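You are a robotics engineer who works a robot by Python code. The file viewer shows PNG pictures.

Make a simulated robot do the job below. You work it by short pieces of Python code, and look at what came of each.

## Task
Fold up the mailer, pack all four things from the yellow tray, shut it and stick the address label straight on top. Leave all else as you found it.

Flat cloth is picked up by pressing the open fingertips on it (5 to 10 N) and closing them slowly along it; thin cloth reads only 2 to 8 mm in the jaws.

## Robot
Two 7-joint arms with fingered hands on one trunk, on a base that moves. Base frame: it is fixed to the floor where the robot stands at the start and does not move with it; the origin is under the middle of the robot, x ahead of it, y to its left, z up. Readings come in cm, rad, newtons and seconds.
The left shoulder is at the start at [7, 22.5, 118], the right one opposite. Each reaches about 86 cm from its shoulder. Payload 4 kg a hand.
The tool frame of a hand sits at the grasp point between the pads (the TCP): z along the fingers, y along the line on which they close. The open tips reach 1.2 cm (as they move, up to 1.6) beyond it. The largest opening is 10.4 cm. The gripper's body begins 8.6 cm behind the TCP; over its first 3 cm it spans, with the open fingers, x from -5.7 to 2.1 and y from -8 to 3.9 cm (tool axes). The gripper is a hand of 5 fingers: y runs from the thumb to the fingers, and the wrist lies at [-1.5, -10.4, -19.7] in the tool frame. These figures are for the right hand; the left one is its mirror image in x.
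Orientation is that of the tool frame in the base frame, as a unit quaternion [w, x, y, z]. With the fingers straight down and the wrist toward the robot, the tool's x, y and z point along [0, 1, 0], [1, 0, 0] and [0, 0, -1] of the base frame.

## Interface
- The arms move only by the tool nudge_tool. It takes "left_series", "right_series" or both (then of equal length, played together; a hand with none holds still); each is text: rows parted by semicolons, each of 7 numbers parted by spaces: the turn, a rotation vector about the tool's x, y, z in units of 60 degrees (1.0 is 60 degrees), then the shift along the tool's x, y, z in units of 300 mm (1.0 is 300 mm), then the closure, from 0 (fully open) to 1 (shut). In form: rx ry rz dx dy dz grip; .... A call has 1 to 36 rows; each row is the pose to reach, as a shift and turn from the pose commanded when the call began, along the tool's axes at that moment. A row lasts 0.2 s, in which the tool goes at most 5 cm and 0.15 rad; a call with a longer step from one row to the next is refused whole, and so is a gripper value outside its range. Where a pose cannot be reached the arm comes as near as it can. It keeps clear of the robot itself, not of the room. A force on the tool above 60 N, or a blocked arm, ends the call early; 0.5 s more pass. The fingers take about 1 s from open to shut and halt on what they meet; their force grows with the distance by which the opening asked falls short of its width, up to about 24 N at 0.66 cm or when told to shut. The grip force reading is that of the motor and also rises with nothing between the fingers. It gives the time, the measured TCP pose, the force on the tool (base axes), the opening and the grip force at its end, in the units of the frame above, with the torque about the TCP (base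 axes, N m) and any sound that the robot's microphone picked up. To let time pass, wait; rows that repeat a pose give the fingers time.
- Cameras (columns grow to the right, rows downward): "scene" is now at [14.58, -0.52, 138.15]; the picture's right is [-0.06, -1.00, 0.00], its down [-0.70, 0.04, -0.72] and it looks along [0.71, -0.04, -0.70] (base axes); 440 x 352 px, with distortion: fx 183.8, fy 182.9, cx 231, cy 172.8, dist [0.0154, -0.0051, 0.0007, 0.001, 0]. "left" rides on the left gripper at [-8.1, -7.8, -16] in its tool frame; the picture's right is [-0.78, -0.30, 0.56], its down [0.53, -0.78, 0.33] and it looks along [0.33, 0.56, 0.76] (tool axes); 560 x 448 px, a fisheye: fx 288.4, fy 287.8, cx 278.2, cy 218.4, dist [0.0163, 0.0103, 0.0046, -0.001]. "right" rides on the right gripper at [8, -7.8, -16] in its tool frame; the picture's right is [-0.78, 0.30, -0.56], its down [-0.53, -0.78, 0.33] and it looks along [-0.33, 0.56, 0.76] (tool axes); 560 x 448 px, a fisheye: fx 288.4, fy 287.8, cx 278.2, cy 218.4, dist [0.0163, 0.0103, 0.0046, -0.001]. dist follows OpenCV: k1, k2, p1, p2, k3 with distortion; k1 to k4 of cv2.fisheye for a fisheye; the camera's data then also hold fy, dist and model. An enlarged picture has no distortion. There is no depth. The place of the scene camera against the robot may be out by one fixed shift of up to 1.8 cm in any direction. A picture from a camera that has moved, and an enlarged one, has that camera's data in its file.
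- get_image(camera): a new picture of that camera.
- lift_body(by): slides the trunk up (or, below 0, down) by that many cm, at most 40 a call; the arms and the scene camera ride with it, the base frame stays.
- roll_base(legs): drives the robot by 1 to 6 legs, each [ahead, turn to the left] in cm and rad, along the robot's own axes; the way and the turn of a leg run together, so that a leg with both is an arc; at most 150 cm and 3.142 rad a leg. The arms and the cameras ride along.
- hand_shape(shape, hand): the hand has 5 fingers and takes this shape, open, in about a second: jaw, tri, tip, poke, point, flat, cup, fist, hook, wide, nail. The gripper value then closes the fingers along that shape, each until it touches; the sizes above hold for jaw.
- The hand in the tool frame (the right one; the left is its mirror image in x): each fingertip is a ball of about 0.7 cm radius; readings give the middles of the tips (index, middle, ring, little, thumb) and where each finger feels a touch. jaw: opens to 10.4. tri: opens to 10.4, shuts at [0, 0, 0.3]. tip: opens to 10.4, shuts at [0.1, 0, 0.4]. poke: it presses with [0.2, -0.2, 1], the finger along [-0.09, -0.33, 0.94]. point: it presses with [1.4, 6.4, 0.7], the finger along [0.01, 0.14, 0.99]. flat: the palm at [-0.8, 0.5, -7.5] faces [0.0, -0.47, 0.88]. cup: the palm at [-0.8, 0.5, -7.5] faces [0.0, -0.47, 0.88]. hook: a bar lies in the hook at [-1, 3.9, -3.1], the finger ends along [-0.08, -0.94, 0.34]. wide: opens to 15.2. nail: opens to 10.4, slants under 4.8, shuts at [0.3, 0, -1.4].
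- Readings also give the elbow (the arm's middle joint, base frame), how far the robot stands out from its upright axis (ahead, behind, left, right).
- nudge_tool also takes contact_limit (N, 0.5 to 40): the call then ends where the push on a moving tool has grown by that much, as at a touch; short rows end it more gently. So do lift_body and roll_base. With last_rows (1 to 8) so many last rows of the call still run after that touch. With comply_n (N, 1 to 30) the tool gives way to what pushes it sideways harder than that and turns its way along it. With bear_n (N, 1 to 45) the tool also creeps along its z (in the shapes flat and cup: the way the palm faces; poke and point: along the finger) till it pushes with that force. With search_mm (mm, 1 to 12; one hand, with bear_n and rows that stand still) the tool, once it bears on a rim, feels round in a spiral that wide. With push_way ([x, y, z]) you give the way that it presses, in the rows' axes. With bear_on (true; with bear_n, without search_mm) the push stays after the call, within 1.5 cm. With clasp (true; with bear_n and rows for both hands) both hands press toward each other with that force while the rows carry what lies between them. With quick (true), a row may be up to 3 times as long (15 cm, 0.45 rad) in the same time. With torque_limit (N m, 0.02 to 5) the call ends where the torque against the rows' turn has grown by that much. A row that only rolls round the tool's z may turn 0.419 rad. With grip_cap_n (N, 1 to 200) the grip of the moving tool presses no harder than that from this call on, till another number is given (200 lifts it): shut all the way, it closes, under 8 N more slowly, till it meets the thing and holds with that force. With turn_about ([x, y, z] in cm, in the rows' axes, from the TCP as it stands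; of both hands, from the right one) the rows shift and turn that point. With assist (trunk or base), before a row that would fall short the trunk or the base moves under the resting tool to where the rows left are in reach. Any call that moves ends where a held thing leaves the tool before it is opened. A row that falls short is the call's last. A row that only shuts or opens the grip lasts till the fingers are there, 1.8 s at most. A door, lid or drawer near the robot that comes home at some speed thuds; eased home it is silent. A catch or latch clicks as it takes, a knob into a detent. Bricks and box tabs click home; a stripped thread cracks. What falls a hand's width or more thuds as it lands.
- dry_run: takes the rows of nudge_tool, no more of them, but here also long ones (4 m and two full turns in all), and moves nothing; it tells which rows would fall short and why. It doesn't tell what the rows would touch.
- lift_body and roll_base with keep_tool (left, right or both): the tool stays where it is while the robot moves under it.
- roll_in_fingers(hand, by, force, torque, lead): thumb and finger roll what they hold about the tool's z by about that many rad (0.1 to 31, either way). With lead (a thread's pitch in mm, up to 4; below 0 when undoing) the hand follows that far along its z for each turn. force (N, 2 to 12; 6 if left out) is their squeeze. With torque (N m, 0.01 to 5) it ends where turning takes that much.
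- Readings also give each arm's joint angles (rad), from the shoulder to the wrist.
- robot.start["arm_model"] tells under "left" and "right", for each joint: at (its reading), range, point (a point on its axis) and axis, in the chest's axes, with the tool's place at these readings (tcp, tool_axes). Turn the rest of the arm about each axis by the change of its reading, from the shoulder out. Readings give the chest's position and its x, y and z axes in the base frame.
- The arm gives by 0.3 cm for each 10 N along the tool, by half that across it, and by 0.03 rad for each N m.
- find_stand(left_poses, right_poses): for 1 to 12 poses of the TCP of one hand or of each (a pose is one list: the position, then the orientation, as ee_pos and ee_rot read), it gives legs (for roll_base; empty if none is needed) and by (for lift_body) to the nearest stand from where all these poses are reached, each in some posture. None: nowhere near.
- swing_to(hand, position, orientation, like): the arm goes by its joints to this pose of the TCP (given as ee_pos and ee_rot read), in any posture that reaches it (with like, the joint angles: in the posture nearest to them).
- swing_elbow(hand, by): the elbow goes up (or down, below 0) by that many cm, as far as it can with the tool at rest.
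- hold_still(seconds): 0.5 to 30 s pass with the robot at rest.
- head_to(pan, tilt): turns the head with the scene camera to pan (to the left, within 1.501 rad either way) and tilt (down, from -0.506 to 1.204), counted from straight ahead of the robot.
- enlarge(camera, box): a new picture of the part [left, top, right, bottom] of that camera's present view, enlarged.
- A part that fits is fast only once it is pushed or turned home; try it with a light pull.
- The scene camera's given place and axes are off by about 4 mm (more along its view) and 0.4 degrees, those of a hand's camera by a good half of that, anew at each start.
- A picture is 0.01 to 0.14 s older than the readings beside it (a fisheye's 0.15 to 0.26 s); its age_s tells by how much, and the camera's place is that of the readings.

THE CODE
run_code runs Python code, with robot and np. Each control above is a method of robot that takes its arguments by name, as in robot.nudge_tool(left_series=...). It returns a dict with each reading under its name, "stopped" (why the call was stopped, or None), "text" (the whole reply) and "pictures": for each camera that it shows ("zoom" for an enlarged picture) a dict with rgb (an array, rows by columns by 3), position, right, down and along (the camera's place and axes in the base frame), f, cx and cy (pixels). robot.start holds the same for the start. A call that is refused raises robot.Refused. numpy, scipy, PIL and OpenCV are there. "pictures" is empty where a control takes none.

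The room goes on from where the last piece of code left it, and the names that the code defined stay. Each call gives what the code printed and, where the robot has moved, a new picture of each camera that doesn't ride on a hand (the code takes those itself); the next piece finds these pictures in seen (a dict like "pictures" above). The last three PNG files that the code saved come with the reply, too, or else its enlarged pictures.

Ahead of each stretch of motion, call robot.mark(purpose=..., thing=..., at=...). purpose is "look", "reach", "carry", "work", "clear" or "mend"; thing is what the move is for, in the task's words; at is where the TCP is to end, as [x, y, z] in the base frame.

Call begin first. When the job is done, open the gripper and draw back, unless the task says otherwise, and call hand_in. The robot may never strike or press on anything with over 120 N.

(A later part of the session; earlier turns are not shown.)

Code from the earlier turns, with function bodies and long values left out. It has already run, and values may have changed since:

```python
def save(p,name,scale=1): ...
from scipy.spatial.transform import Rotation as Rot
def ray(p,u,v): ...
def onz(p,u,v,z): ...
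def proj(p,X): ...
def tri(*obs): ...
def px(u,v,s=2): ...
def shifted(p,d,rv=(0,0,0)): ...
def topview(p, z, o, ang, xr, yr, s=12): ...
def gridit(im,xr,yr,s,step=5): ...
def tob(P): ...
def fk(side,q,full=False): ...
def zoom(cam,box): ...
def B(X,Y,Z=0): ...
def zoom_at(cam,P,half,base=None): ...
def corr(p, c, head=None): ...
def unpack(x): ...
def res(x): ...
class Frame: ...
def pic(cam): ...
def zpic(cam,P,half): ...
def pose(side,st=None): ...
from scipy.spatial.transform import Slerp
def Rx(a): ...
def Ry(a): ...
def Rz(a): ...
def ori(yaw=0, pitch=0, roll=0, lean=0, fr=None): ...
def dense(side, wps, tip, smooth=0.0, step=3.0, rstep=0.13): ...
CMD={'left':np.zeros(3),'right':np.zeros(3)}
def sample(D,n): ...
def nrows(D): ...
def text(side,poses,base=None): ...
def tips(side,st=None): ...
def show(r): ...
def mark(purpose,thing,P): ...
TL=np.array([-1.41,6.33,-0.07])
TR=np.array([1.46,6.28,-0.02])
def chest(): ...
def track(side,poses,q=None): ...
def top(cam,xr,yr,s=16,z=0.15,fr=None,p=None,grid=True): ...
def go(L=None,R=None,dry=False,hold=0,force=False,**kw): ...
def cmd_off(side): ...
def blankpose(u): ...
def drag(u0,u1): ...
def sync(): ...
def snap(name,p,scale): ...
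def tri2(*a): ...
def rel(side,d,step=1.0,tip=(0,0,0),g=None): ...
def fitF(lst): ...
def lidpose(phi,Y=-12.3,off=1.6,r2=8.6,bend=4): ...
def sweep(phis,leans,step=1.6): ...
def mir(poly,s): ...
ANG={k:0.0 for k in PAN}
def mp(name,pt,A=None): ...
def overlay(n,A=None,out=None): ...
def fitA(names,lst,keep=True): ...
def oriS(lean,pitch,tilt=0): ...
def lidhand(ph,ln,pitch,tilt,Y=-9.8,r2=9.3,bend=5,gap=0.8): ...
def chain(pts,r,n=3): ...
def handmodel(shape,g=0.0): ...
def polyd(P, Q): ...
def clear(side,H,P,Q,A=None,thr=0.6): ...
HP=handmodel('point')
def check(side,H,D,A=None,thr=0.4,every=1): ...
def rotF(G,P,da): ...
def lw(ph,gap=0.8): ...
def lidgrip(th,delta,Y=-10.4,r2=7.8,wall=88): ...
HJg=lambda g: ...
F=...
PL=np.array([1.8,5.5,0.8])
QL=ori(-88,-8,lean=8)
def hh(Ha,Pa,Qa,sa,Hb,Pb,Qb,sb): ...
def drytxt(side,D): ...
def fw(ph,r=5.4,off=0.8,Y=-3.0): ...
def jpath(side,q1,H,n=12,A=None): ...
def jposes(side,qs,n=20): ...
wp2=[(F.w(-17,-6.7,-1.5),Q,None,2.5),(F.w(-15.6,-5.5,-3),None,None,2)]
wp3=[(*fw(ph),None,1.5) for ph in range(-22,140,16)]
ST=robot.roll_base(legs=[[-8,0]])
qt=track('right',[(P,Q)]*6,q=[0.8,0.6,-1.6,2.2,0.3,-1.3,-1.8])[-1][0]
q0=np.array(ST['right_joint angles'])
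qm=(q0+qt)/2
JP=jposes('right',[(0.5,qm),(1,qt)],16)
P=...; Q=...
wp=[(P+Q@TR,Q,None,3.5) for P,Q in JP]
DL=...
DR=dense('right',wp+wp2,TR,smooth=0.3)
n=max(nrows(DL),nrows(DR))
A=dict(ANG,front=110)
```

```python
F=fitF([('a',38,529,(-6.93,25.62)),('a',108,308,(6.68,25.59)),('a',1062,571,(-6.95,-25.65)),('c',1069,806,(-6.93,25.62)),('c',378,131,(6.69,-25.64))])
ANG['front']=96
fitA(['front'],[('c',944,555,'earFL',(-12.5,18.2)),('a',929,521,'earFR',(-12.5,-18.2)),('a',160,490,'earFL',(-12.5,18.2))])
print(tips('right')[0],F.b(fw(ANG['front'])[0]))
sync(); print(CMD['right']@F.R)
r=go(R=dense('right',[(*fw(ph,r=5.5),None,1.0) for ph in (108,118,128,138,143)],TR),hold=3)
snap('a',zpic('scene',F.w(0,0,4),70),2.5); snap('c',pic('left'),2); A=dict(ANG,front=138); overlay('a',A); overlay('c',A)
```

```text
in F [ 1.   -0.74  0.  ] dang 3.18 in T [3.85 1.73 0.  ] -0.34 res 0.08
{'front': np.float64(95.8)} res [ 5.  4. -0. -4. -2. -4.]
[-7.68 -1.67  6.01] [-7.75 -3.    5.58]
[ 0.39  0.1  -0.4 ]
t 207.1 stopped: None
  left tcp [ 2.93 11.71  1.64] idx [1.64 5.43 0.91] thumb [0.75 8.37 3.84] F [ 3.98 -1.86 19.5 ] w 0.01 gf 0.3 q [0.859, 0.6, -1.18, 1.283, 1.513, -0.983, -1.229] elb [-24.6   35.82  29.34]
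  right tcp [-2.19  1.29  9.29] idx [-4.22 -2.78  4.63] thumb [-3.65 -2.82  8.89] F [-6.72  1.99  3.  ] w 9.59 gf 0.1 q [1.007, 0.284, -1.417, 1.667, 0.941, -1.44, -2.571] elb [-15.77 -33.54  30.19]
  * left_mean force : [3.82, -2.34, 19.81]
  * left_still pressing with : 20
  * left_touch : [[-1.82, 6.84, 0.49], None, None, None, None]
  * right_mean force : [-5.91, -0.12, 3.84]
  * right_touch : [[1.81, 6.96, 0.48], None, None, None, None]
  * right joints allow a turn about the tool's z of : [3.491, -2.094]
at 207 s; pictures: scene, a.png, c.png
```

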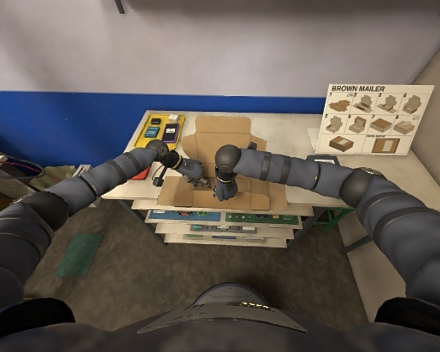

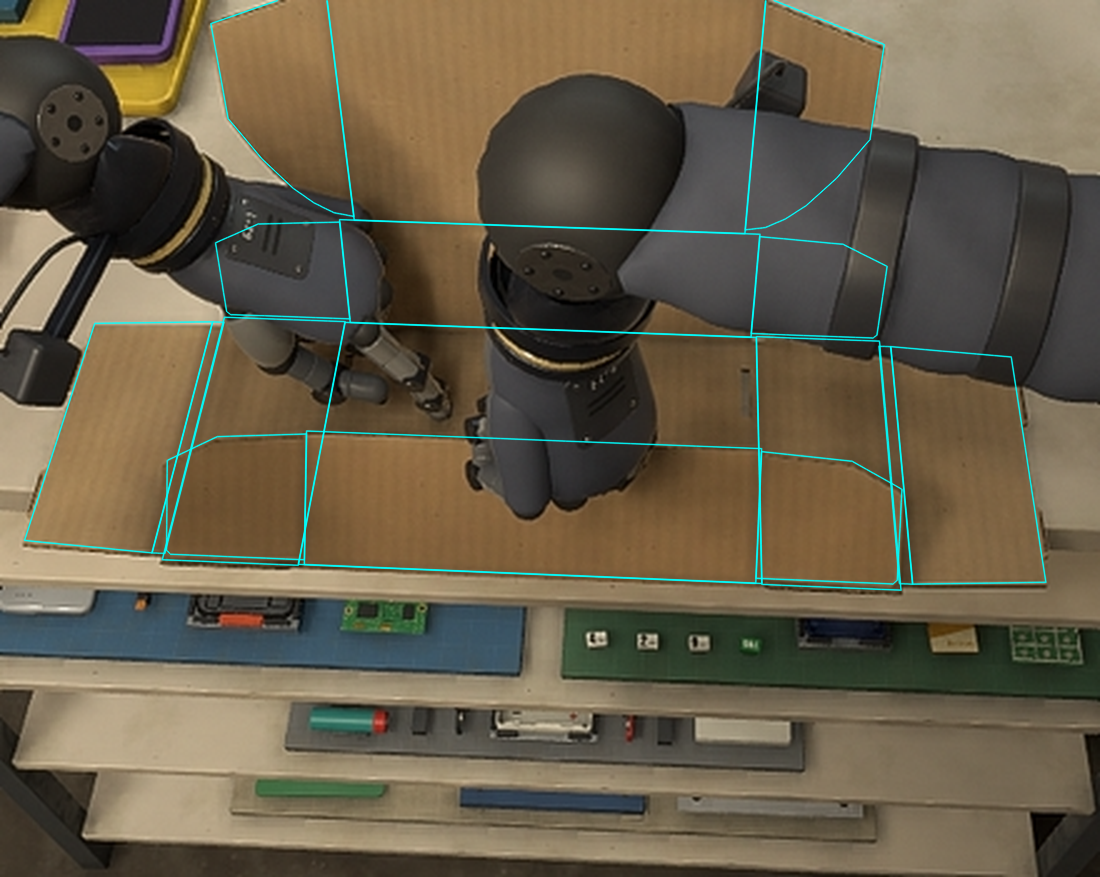

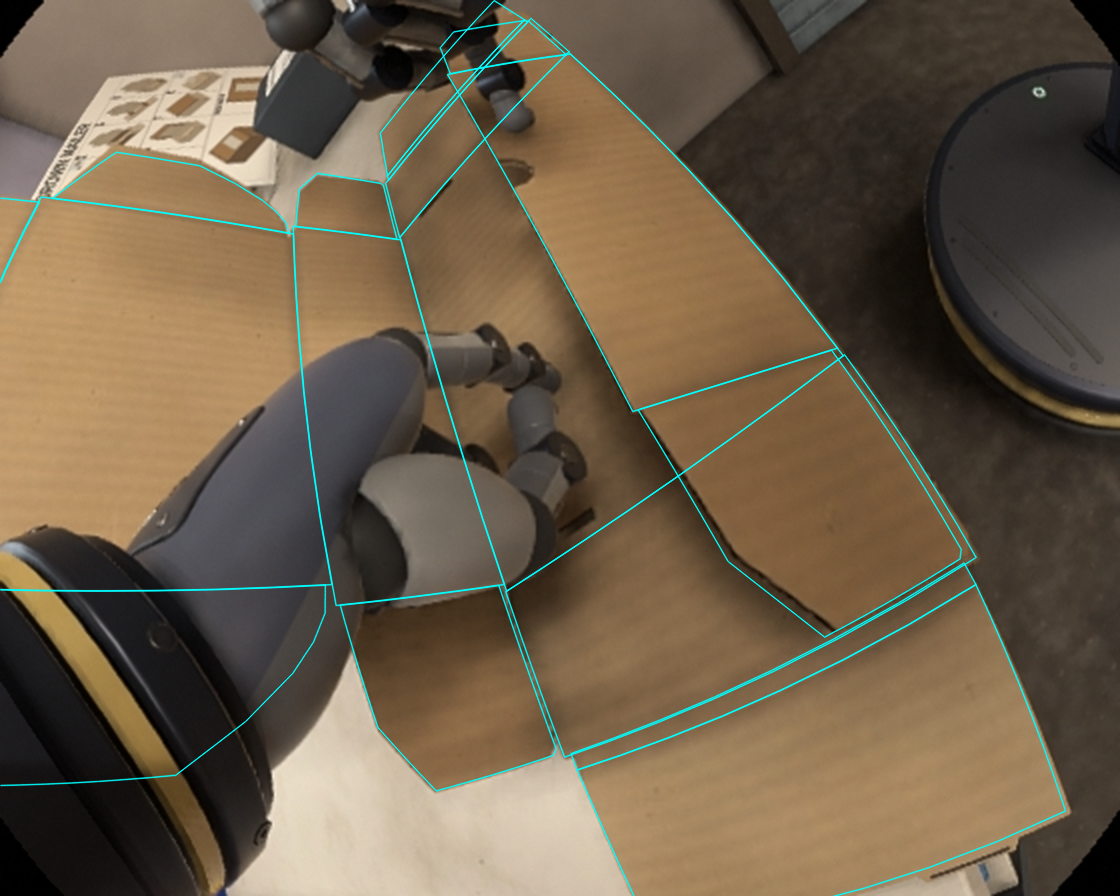

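```python
sync()
mark('reach','mailer right front ear',F.w(-11.5,-17,2.5))
ANG['front']=78
wp=[(*fw(ph,r=5.3),None,1.6) for ph in (130,115,100,85,72)]+[(F.w(-11.6,-8,4.2),ori(-125,-60),None,2.5),(F.w(-11.2,-16.6,2.6),ori(-115,-70),None,2.5)]
DR=dense('right',wp,TR,smooth=0.3)
r=go(R=DR)
snap('a',zpic('scene',F.w(0,0,4),70),2.5); snap('c',pic('left'),2); overlay('a'); overlay('c')
```

```text
t 210.5 stopped: None
  left tcp [ 2.83 11.73  1.63] idx [1.5  5.55 1.  ] thumb [0.65 8.41 3.85] F [ 1.46 -3.42 21.  ] w 9.6 gf 0.0 q [0.859, 0.6, -1.18, 1.285, 1.517, -0.984, -1.232] elb [-24.6   35.82  29.34]
  right tcp [-11.24 -14.28   8.53] idx [-10.69 -16.82   2.71] thumb [-11.06 -18.25   6.67] F [ 0.25 -0.26 -0.3 ] w 9.59 gf 0.1 q [0.862, 1.065, -1.602, 2.185, 0.761, -0.695, -2.934] elb [-28.5  -54.54  35.5 ]
  * left_still pressing with : 20
  * left_touch : [[-1.8, 6.77, 0.51], None, None, None, None]
  * right joints allow a turn about the tool's z of : [0.349, -3.316]
at 211 s; pictures: scene, a.png, c.png
```

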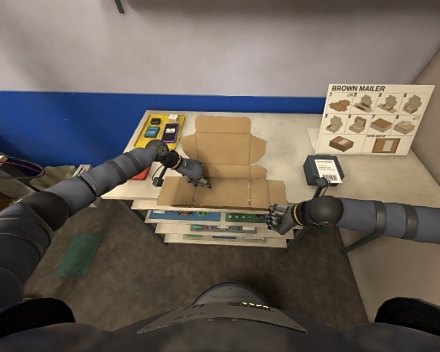

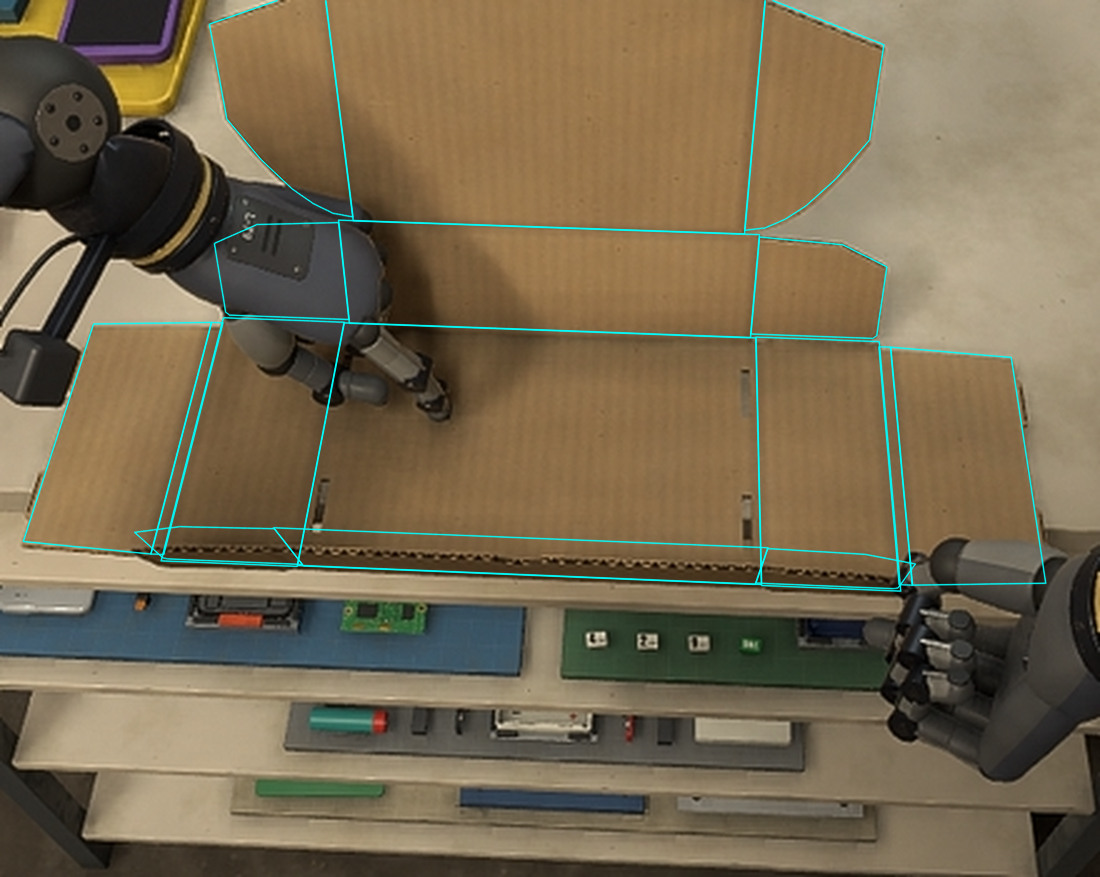

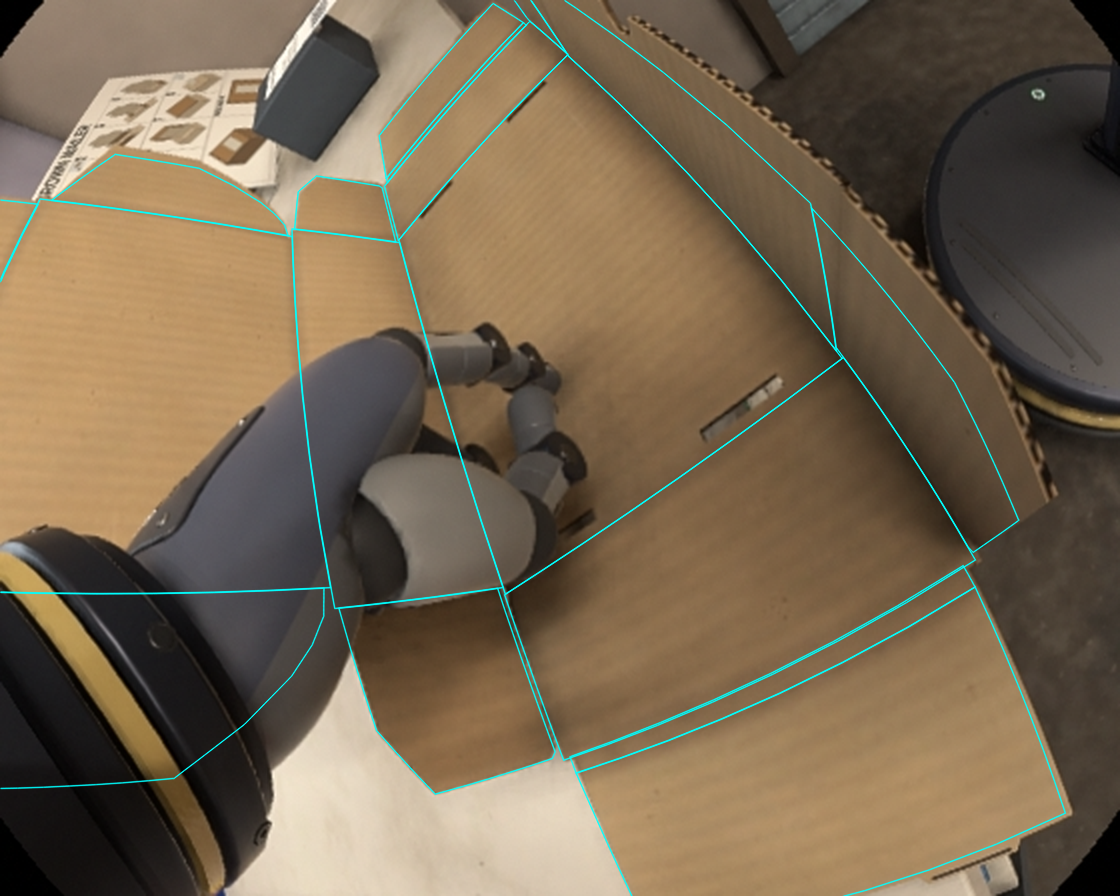

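```python
import inspect
snap('a',zpic('scene',F.w(0,0,3),30),2.5)
snap('b',pic('right'),2); snap('c',pic('left'),2)
```

```text
at 211 s; pictures: a.png, b.png, c.png
```

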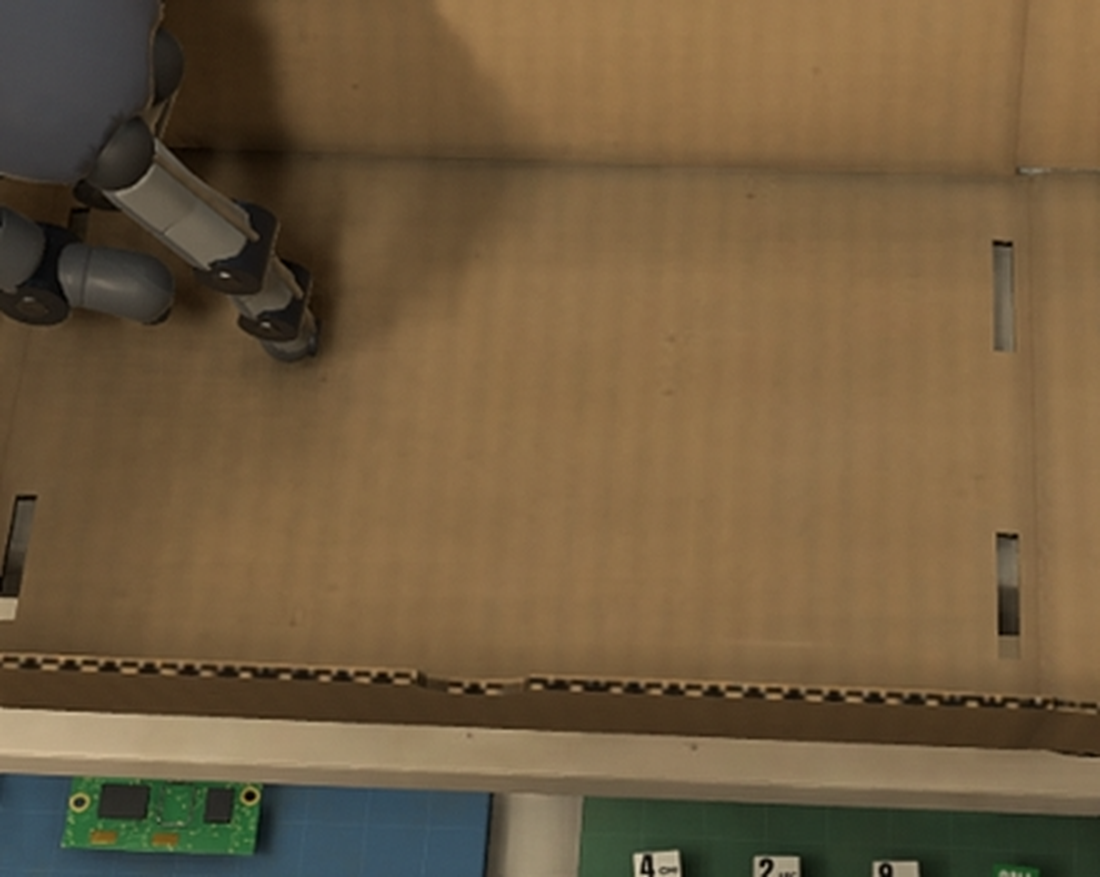

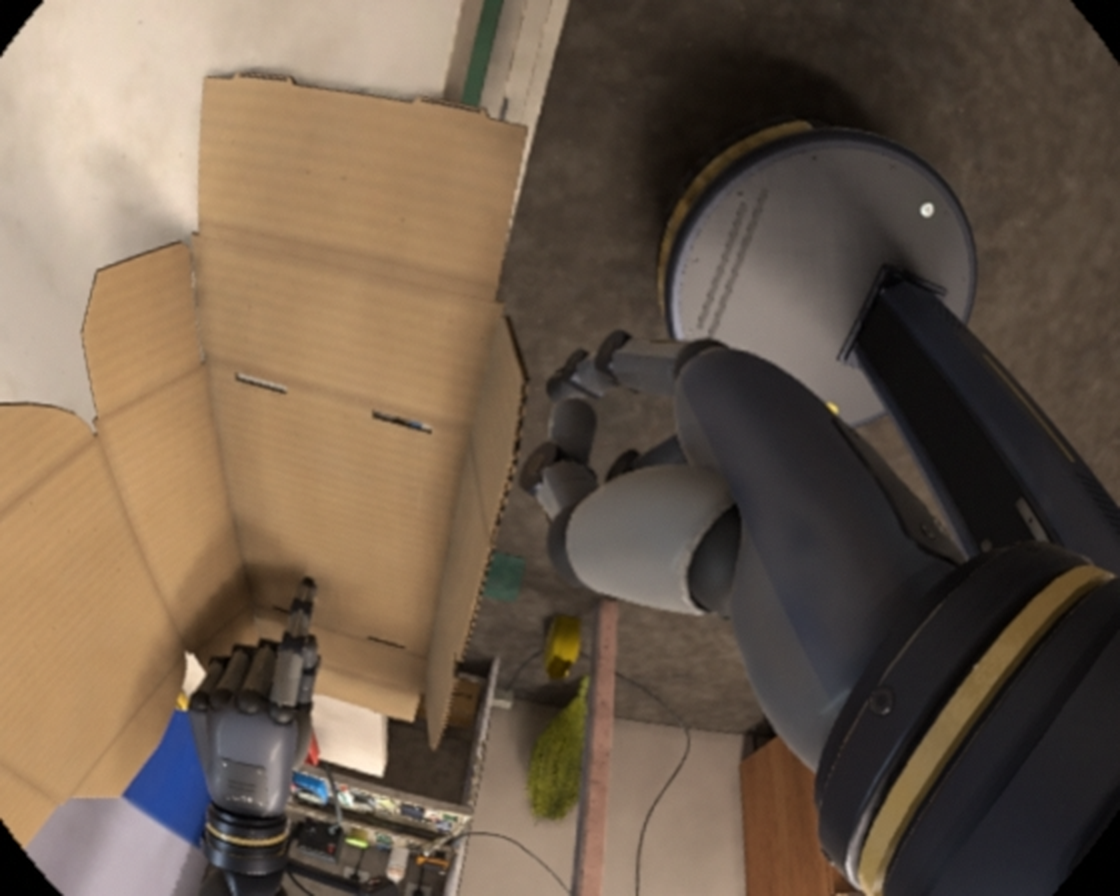

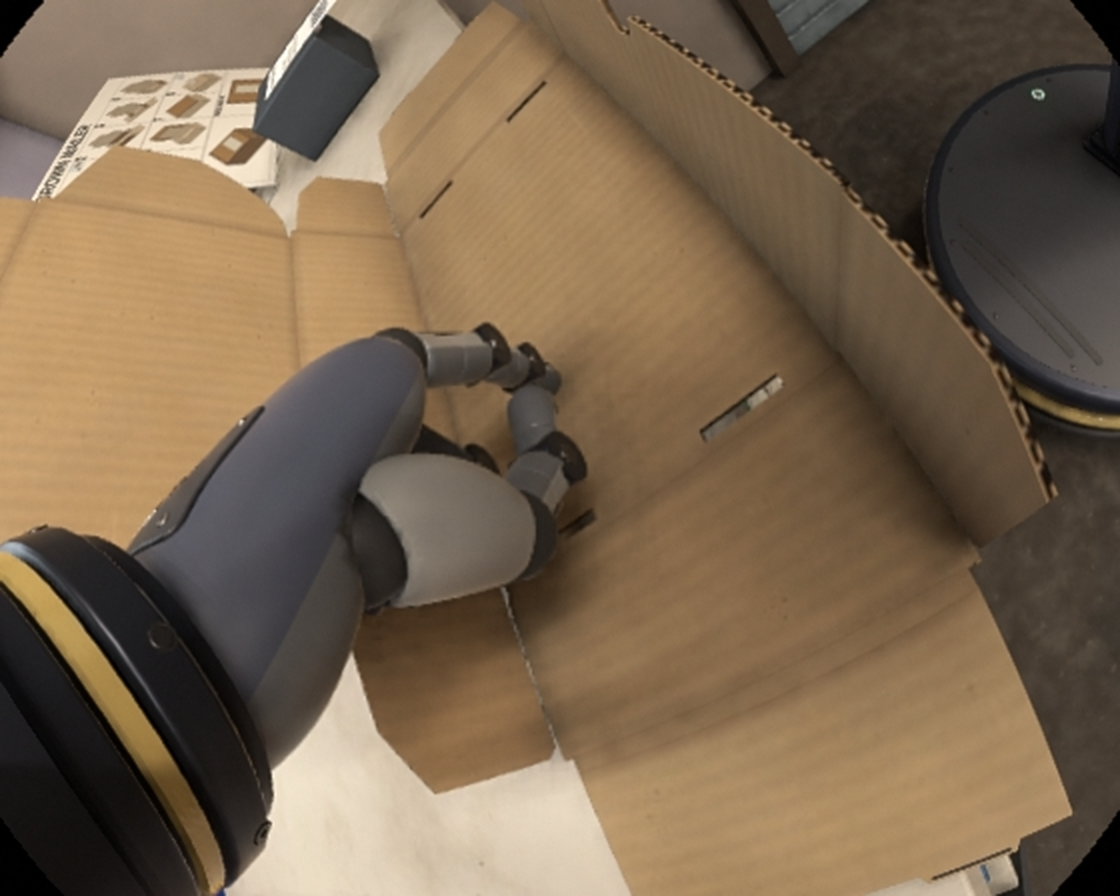

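```python
snap('a',zpic('scene',F.w(3,0,3),75),2.5)
fitA(['front'],[('c',1052,496,'earFL',(-12.5,18.2))])
overlay('a');overlay('b');overlay('c')
```

```text
{'front': np.float64(68.3)} res [-0. -0.]
at 211 s; pictures: a.png, b.png, c.png
```

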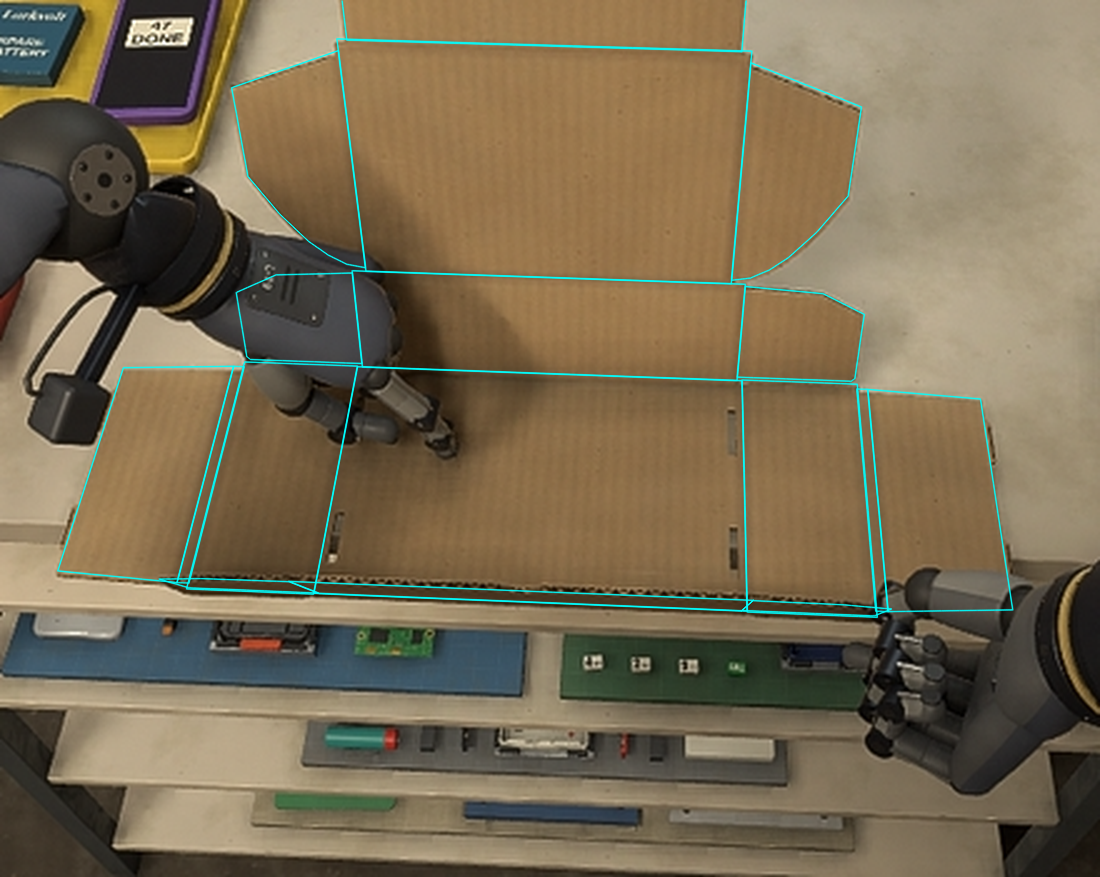

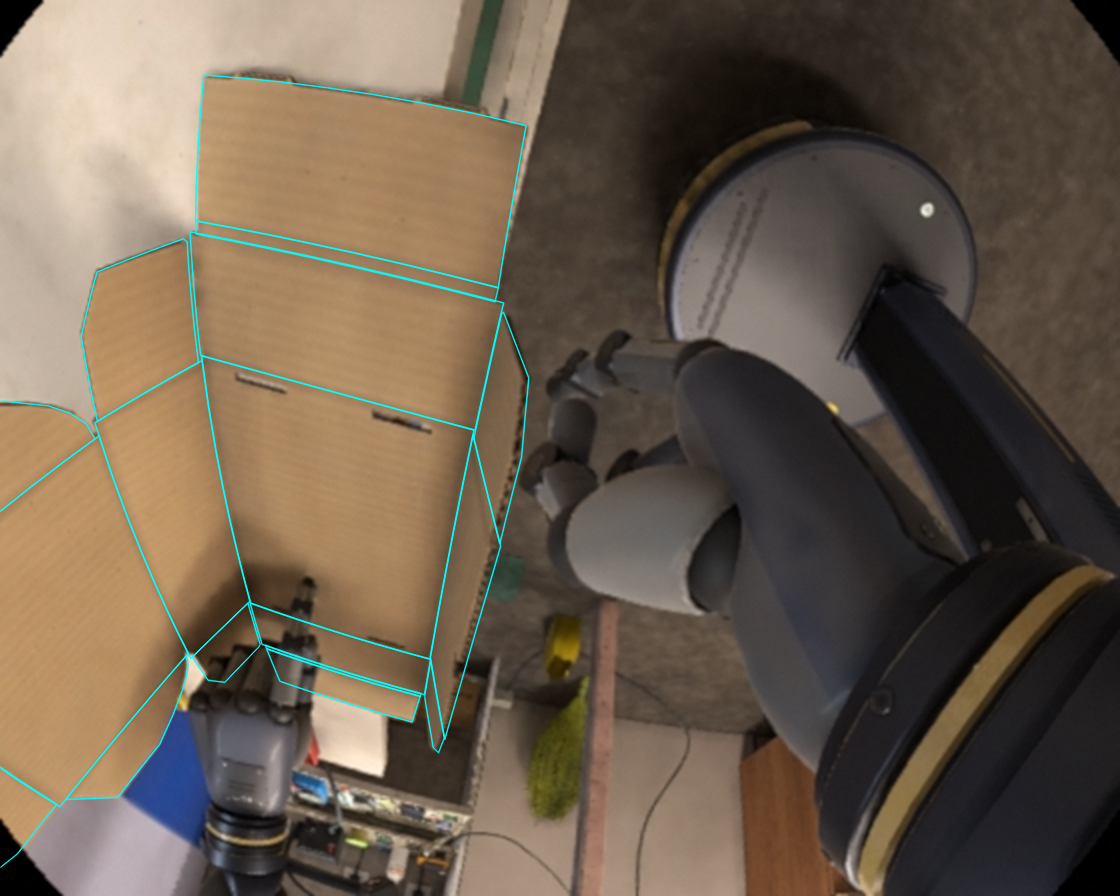

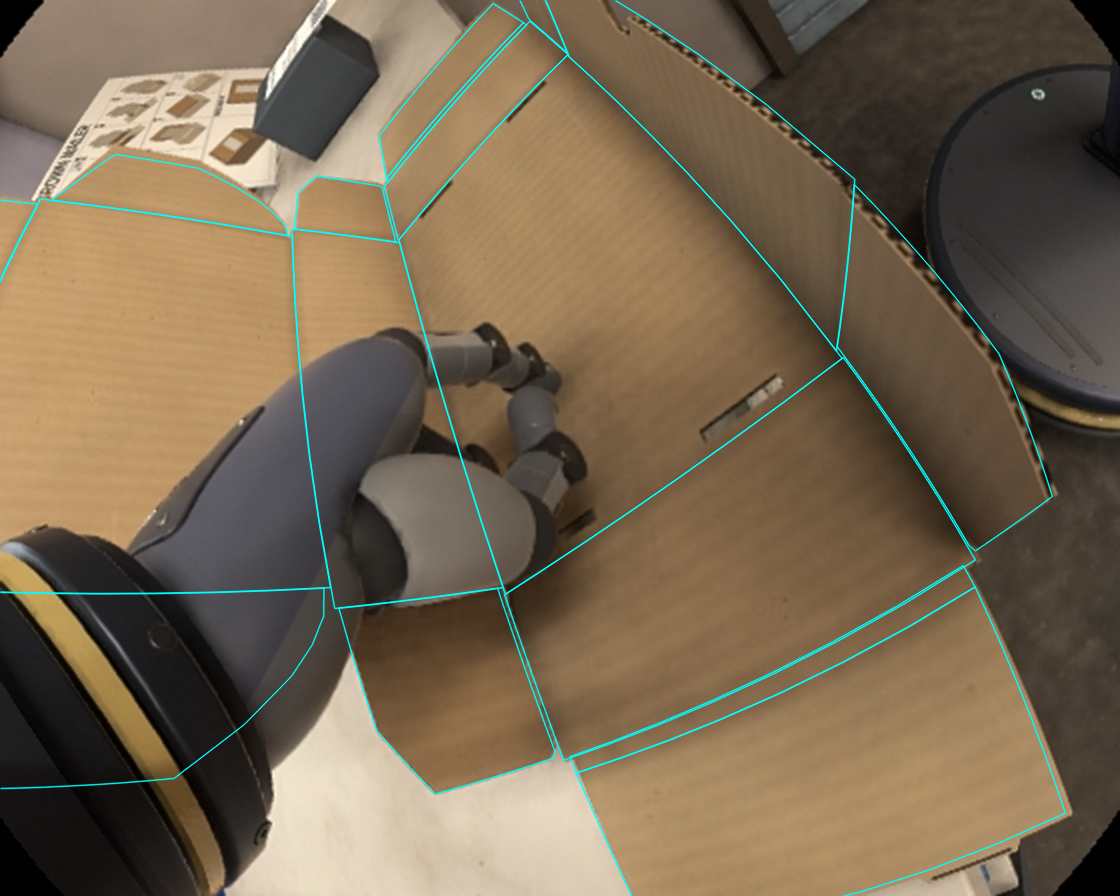

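```python
for k,v in HP.items(): print(k,len(v),v[:,:3].min(0).round(1),v[:,:3].max(0).round(1),v[:,3].min(),v[:,3].max())
def earpt(ear,a,w,r,h):
    wall='front' if ear[3]=='F' else 'back'; sx=-1 if ear[3]=='F' else 1; sy=1 if ear[4]=='L' else -1
    A=dict(ANG); A[wall]=w; A[ear]=a
    return mp(ear,(sx*(7.5+h),sy*(11.25+r),-0.85),A),A
print(F.b(pose('right')[0]+pose('right')[1]@TR), [ (a,earpt('earFR',a,80,5.9-1.5*a/135,2.0)[0].round(1)) for a in (0,30,60,90,120,135)])
Pe,Ae=earpt('earFR',135,78,4.5,2.0)
for yaw in(-110,-100,-90,-80,-70):
  for pit in(-60,-70,-80):
    for ro in (0,-20,20):
      Q=ori(yaw,pit,lean=ro); cl=clear('right',HP,F.w(Pe)-Q@TR,Q,Ae,0.4)
      print(yaw,pit,ro,[x for x in cl if not(x[0].startswith('ind') and x[1]=='earFR' and x[2]>-0.15)])
```

```text
palm 16 [ -4.5  -3.  -11.8] [ 0.7  2.2 -8. ] 1.4 1.4
wrist 3 [ -1.5 -10.4 -19.7] [ -1.5  -5.6 -13.4] 3.7 5.0
cam 2 [  5.   -7.8 -16.8] [  8.   -7.6 -16.4] 1.3 2.3
idx 10 [ 1.   2.7 -7.7] [1.4 6.3 0. ] 0.72 0.82
mid 10 [-1.  -0.6 -7.8] [-1.   3.1 -3.4] 0.72 0.85
ring 10 [-2.9 -1.  -8. ] [-2.5  2.7 -3.6] 0.72 0.85
lit 10 [-4.7 -1.  -8.3] [-3.7  2.1 -3.9] 0.72 0.85
thumb 10 [ 0.8 -2.8 -9.3] [ 1.8  3.2 -2.1] 0.72 1.0
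[-10.71 -16.87   2.65] [(0, array([ -8.7, -17.1,   2. ])), (30, array([ -5.8, -16.5,   2.5])), (60, array([ -3.8, -14.6,   2.8])), (90, array([ -3. , -12.1,   3. ])), (120, array([-3.5, -9.7,  2.9])), (135, array([-4.2, -8.7,  2.7]))]
-110 -60 0 [('idx', 'earFR', 0.0), ('mid', 'earFR', -0.4), ('ring', 'front', 0.1)]
-110 -60 -20 [('idx', 'earFR', 0.0)]
-110 -60 20 [('idx', 'earFR', 0.0), ('mid', 'front', -0.8), ('mid', 'earFR', -0.1), ('thumb', 'earFR', -0.2)]
-110 -70 0 [('idx', 'earFR', 0.0), ('mid', 'earFR', -0.6), ('ring', 'front', -0.2)]
-110 -70 -20 [('idx', 'earFR', 0.0)]
-110 -70 20 [('idx', 'earFR', 0.0), ('mid', 'front', -0.7), ('mid', 'earFR', -0.6), ('thumb', 'earFR', 0.0)]
-110 -80 0 [('idx', 'earFR', 0.0), ('mid', 'front', 0.2), ('mid', 'earFR', -0.5), ('ring', 'front', -0.4), ('ring', 'earFR', 0.3)]
-110 -80 -20 [('idx', 'earFR', 0.0)]
-110 -80 20 [('idx', 'earFR', 0.0), ('mid', 'front', -0.9), ('mid', 'earFR', -0.4), ('thumb', 'earFR', 0.3)]
-100 -60 0 [('idx', 'earFR', 0.0), ('mid', 'earFR', -0.4), ('ring', 'front', 0.1)]
-100 -60 -20 [('idx', 'earFR', 0.0)]
-100 -60 20 [('idx', 'earFR', 0.0), ('mid', 'front', -0.7), ('mid', 'earFR', -0.6), ('thumb', 'earFR', -0.2)]
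-100 -70 0 [('idx', 'earFR', 0.0), ('mid', 'earFR', -0.2), ('ring', 'front', -0.2), ('ring', 'earFR', 0.3)]
-100 -70 -20 [('idx', 'earFR', 0.0)]
-100 -70 20 [('idx', 'earFR', 0.0), ('mid', 'front', -0.6), ('mid', 'earFR', -0.6), ('thumb', 'earFR', 0.1)]
-100 -80 0 [('idx', 'earFR', 0.0), ('mid', 'earFR', 0.1), ('ring', 'front', -0.6), ('ring', 'earFR', -0.3)]
-100 -80 -20 [('idx', 'earFR', 0.0)]
-100 -80 20 [('idx', 'earFR', 0.0), ('mid', 'front', -0.7), ('mid', 'earFR', -0.8)]
-90 -60 0 [('idx', 'earFR', 0.0), ('mid', 'earFR', -0.1), ('ring', 'front', 0.2), ('ring', 'earFR', 0.4)]
-90 -60 -20 [('idx', 'earFR', 0.0)]
-90 -60 20 [('idx', 'earFR', 0.0), ('mid', 'front', -0.3), ('mid', 'earFR', -0.6), ('ring', 'front', 0.3), ('thumb', 'earFR', -0.3)]
-90 -70 0 [('idx', 'earFR', 0.0), ('mid', 'earFR', 0.3), ('ring', 'front', -0.1), ('ring', 'earFR', -0.1)]
-90 -70 -20 [('idx', 'earFR', 0.0)]
-90 -70 20 [('idx', 'earFR', 0.0), ('mid', 'front', -0.3), ('mid', 'earFR', -0.7), ('ring', 'front', 0.2), ('ring', 'earFR', 0.3), ('thumb', 'earFR', 0.1)]
-90 -80 0 [('idx', 'earFR', 0.0), ('ring', 'front', -0.4), ('ring', 'earFR', -0.3)]
-90 -80 -20 [('idx', 'earFR', 0.0)]
-90 -80 20 [('idx', 'earFR', 0.0), ('mid', 'front', -0.2), ('mid', 'earFR', -0.4), ('ring', 'front', 0.2), ('ring', 'earFR', 0.2)]
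-80 -60 0 [('idx', 'earFR', 0.0), ('mid', 'earFR', 0.3), ('ring', 'front', 0.3), ('ring', 'earFR', 0.2)]
-80 -60 -20 [('cam', 'dustR', 0.3), ('idx', 'earFR', 0.0)]
-80 -60 20 [('idx', 'earFR', 0.0), ('mid', 'front', -0.1), ('mid', 'earFR', -0.8), ('ring', 'front', -0.0), ('ring', 'earFR', 0.1), ('thumb', 'earFR', -0.3)]
-80 -70 0 [('idx', 'earFR', 0.0), ('ring', 'front', 0.2), ('ring', 'earFR', 0.2)]
-80 -70 -20 [('idx', 'earFR', 0.0)]
-80 -70 20 [('idx', 'earFR', 0.0), ('mid', 'front', 0.0), ('mid', 'earFR', -0.5), ('ring', 'front', -0.1), ('ring', 'earFR', -0.1), ('thumb', 'earFR', 0.2)]
-80 -80 0 [('idx', 'earFR', 0.0)]
-80 -80 -20 [('idx', 'earFR', 0.0)]
-80 -80 20 [('idx', 'earFR', 0.0), ('mid', 'front', 0.3), ('mid', 'earFR', 0.2), ('ring', 'front', 0.2), ('ring', 'earFR', 0.2)]
-70 -60 0 [('idx', 'earFR', 0.0)]
-70 -60 -20 [('cam', 'dustR', -0.7), ('idx', 'earFR', 0.0)]
-70 -60 20 [('idx', 'earFR', 0.0), ('mid', 'front', 0.1), ('mid', 'earFR', -0.4), ('ring', 'front', -0.4), ('ring', 'earFR', -0.4), ('thumb', 'earFR', -0.4)]
-70 -70 0 [('idx', 'earFR', 0.0)]
-70 -70 -20 [('cam', 'dustR', -1.6), ('idx', 'earFR', 0.0)]
-70 -70 20 [('idx', 'earFR', 0.0), ('mid', 'earFR', 0.0), ('ring', 'front', -0.1), ('ring', 'earFR', -0.1), ('thumb', 'earFR', 0.2)]
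-70 -80 0 [('idx', 'earFR', 0.0)]
-70 -80 -20 [('idx', 'earFR', 0.0)]
-70 -80 20 [('idx', 'earFR', 0.0)]
at 211 s; pictures: none, as the robot has not moved
```

```python
def minclear(side,H,Pt,Q,A,tip,skip=()):
    cl=clear(side,H,F.w(Pt)-Q@tip,Q,A,2.5)
    cl=[x for x in cl if (x[0],x[1]) not in skip]
    return min(cl,key=lambda x:x[2]) if cl else ('','',2.5)
ANG['front']=68.3
for yaw,pit,le in[(-85,-75,-20),(-90,-75,-20),(-80,-80,-15),(-95,-75,-25),(-90,-70,-25)]:
    Q=ori(yaw,pit,lean=le); out=[]
    for a in(0,45,90,115,135):
        Pe,Ae=earpt('earFR',a,80,5.9-1.5*a/135,2.0)
        out.append(minclear('right',HP,Pe,Q,Ae,TR,[('idx','earFR')]))
    print(yaw,pit,le,out)
print()
for yaw in(-100,-90,-80,-70,-60):
  for pit,le in[(-75,-20),(-80,0),(-70,0),(-80,15),(-80,-35)]:
    Q=ori(yaw,pit,lean=le); out=[]
    for a in(0,45,90,115,135):
        Pe,Ae=earpt('earBR',a,71 if a==0 else 80,5.9-1.5*a/135,2.0); Ae['earFR']=68
        out.append(minclear('right',HP,Pe,Q,Ae,TR,[('idx','earBR')]))
    print(yaw,pit,le,[(a[:3],b,c) for a,b,c in out])
```

```text
-85 -75 -20 [('thumb', 'earFR', 0.7), ('thumb', 'earFR', 0.2), ('thumb', 'earFR', 1.2), ('idx', 'floor', 1.9), ('ring', 'earFR', 1.4)]
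-90 -75 -20 [('thumb', 'earFR', 0.6), ('thumb', 'earFR', 0.2), ('thumb', 'earFR', 1.2), ('idx', 'floor', 1.9), ('ring', 'earFR', 1.2)]
-80 -80 -15 [('thumb', 'earFR', 0.6), ('thumb', 'earFR', 0.4), ('thumb', 'earFR', 1.5), ('idx', 'floor', 1.9), ('ring', 'earFR', 1.4)]
-95 -75 -25 [('thumb', 'earFR', 0.8), ('thumb', 'earFR', 0.3), ('thumb', 'earFR', 1.2), ('idx', 'floor', 1.9), ('ring', 'earFR', 1.4)]
-90 -70 -25 [('thumb', 'earFR', 0.9), ('thumb', 'earFR', 0.2), ('thumb', 'earFR', 0.9), ('thumb', 'earFR', 1.8), ('ring', 'earFR', 1.5)]

-100 -75 -20 [('thu', 'earBR', 0.6), ('mid', 'earBR', 1.1), ('thu', 'earBR', 0.8), ('thu', 'earBR', 0.3), ('thu', 'earBR', -0.1)]
-100 -80 0 [('thu', 'earBR', 0.2), ('thu', 'earBR', 0.9), ('lit', 'earFR', -0.3), ('lit', 'earFR', -0.1), ('pal', 'earFR', -0.1)]
-100 -70 0 [('thu', 'earBR', 0.1), ('thu', 'earBR', 0.5), ('lit', 'earFR', 0.2), ('thu', 'earBR', 0.8), ('pal', 'earFR', 0.8)]
-100 -80 15 [('thu', 'earBR', 0.6), ('thu', 'earBR', 0.5), ('rin', 'earFR', -0.6), ('lit', 'earFR', -0.7), ('lit', 'earFR', -0.8)]
-100 -80 -35 [('idx', 'table', 1.0), ('mid', 'earBR', 1.6), ('thu', 'dustR', 0.9), ('thu', 'earBR', -0.1), ('thu', 'earBR', -0.7)]
-90 -75 -20 [('thu', 'earBR', 0.7), ('mid', 'earBR', 1.4), ('thu', 'earBR', 0.7), ('thu', 'earBR', 0.2), ('thu', 'earBR', -0.3)]
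-90 -80 0 [('thu', 'earBR', 0.2), ('thu', 'earBR', 1.0), ('lit', 'earFR', 0.5), ('lit', 'earFR', 0.1), ('lit', 'earFR', 0.7)]
-90 -70 0 [('thu', 'earBR', 0.1), ('thu', 'earBR', 0.5), ('lit', 'earFR', 0.2), ('lit', 'earFR', 0.7), ('thu', 'earBR', 0.7)]
-90 -80 15 [('thu', 'earBR', 0.5), ('thu', 'earBR', 0.5), ('rin', 'earFR', 0.3), ('lit', 'earFR', -0.6), ('lit', 'earFR', -0.4)]
-90 -80 -35 [('idx', 'table', 1.0), ('idx', 'outR', 1.7), ('thu', 'dustR', 0.5), ('thu', 'earBR', -0.2), ('thu', 'dustR', -1.1)]
-80 -75 -20 [('thu', 'earBR', 0.9), ('thu', 'earBR', 1.4), ('thu', 'earBR', 0.7), ('thu', 'earBR', 0.1), ('wri', 'dustR', -0.8)]
-80 -80 0 [('thu', 'earBR', 0.2), ('thu', 'earBR', 1.1), ('thu', 'earBR', 1.3), ('lit', 'earFR', 0.4), ('thu', 'earBR', 1.0)]
-80 -70 0 [('thu', 'earBR', 0.1), ('thu', 'earBR', 0.6), ('thu', 'earBR', 0.6), ('lit', 'earFR', 0.6), ('thu', 'earBR', 0.6)]
-80 -80 15 [('thu', 'earBR', 0.3), ('thu', 'earBR', 0.6), ('rin', 'earFR', 1.2), ('lit', 'earFR', -0.6), ('lit', 'earFR', -0.1)]
-80 -80 -35 [('idx', 'table', 1.0), ('idx', 'outR', 1.7), ('thu', 'dustR', 0.2), ('thu', 'dustR', -0.9), ('thu', 'earBR', -1.0)]
-70 -75 -20 [('idx', 'table', 1.0), ('thu', 'earBR', 1.4), ('thu', 'earBR', 0.6), ('thu', 'dustR', -0.5), ('wri', 'dustR', -1.1)]
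-70 -80 0 [('thu', 'earBR', 0.3), ('thu', 'earBR', 1.1), ('thu', 'earBR', 1.1), ('thu', 'earBR', 1.0), ('thu', 'earBR', 0.7)]
-70 -70 0 [('thu', 'earBR', 0.1), ('thu', 'earBR', 0.5), ('thu', 'earBR', 0.5), ('thu', 'earBR', 0.5), ('thu', 'earBR', 0.5)]
-70 -80 15 [('thu', 'earBR', 0.2), ('thu', 'earBR', 0.6), ('thu', 'earBR', 1.3), ('lit', 'earFR', 0.4), ('lit', 'earFR', 0.3)]
-70 -80 -35 [('idx', 'table', 1.0), ('idx', 'outR', 1.7), ('thu', 'dustR', -0.1), ('thu', 'dustR', -0.8), ('thu', 'earBR', -1.0)]
-60 -75 -20 [('idx', 'table', 1.0), ('thu', 'earBR', 1.4), ('thu', 'dustR', 0.1), ('thu', 'dustR', -0.8), ('thu', 'earBR', -0.8)]
-60 -80 0 [('thu', 'earBR', 0.4), ('thu', 'earBR', 1.1), ('thu', 'earBR', 1.0), ('thu', 'earBR', 0.8), ('pal', 'dustR', 0.1)]
-60 -70 0 [('thu', 'earBR', 0.1), ('thu', 'earBR', 0.5), ('thu', 'earBR', 0.5), ('thu', 'earBR', 0.4), ('wri', 'dustR', 0.2)]
-60 -80 15 [('thu', 'earBR', 0.1), ('thu', 'earBR', 0.6), ('thu', 'earBR', 1.2), ('thu', 'earBR', 1.3), ('thu', 'earBR', 1.2)]
-60 -80 -35 [('idx', 'table', 0.9), ('idx', 'outR', 1.6), ('thu', 'dustR', -0.2), ('thu', 'dustR', -1.0), ('thu', 'lid', -1.0)]
at 211 s; pictures: none, as the robot has not moved
```

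```python
sync(); print(CMD)
def slerp(Qa,Qb,t): return Slerp([0,1],Rot.from_matrix([Qa,Qb]))(np.clip(t,0,1)).as_matrix()
Q0=pose('right')[1]; Q1=ori(-85,-80,lean=-15)
wp=[]
for a in range(0,136,15):
    w=min(80,72+a*0.5)
    Pe,Ae=earpt('earFR',a,w,5.8-1.3*a/135,2.0); Q=slerp(Q0,Q1,(a+20)/110)
    wp.append((F.w(Pe),Q,0,1.3)); print(a,Pe.round(1),minclear('right',HP,Pe,Q,Ae,TR,[('idx','earFR')]))
D=dense('right',wp,TR,smooth=0.3)
ps=go(R=D,dry=True)
for t in track('right',ps['right'])[::3]: print(t[0],round(t[1],2),t[3],t[4])
pl,Rl=pose('left'); print(hh(HP,pl,Rl,'left',HP,*ps['right'][-1][:2],'right'))
```

```text
{'left': array([-0.3 ,  0.45, -1.61]), 'right': array([-0.3 ,  0.13, -0.08])}
0 [ -8.9 -17.    1.8] ('thumb', 'earFR', 0.0)
15 [ -7.2 -16.9   2.2] ('thumb', 'earFR', 0.1)
30 [ -5.9 -16.4   2.5] ('thumb', 'earFR', 0.2)
45 [ -4.7 -15.6   2.7] ('thumb', 'earFR', 0.4)
60 [ -3.8 -14.6   2.8] ('thumb', 'earFR', 0.7)
75 [ -3.2 -13.4   2.9] ('thumb', 'earFR', 1.1)
90 [ -3.  -12.1   3. ] ('thumb', 'earFR', 1.5)
105 [ -3.1 -10.8   2.9] ('thumb', 'earFR', 1.9)
120 [-3.5 -9.7  2.9] ('idx', 'floor', 1.9)
135 [-4.1 -8.7  2.8] ('ring', 'earFR', 1.1)
13 rows: right hand would fall short: row 4, 5, 6, 7, 8, 9, 10, 11, 12, 13 (row 4: joint 3, 7 at its end (1 is at the shoulder); short by 0.7 cm and 0.035 rad; another posture of the arm reaches the last pose; with assist the robot looks for a place from which the rows are in reach)
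  end right q [ 1.42  0.62 -2.16  1.49 -0.52  0.7  -1.42] elb [-15.57 -44.12  41.96] wr [ -0.43 -25.36  22.36] maxerr 8.364436741739649
[ 0.94  1.06 -1.67  2.15  0.83 -0.64 -2.98] 0.0 [-28.13 -54.63  36.37] [-18.16 -27.63  24.69]
[ 1.79  0.67 -2.57  1.96  0.8   0.07 -2.55] 8.36 [-16.5  -45.86  51.24] [ -9.77 -26.83  27.62]
[ 1.66  0.67 -2.52  1.67 -0.2   0.44 -1.64] 0.0 [-16.17 -45.82  47.82] [ -4.25 -30.32  23.68]
[ 1.49  0.63 -2.27  1.44 -0.36  0.74 -1.56] 0.0 [-15.45 -44.34  43.61] [  0.65 -28.14  22.55]
[ 1.42  0.62 -2.16  1.49 -0.52  0.7  -1.42] 0.0 [-15.57 -44.12  41.96] [ -0.43 -25.36  22.36]
(13.7, 'idx', 'idx')
at 211 s; pictures: scene
```

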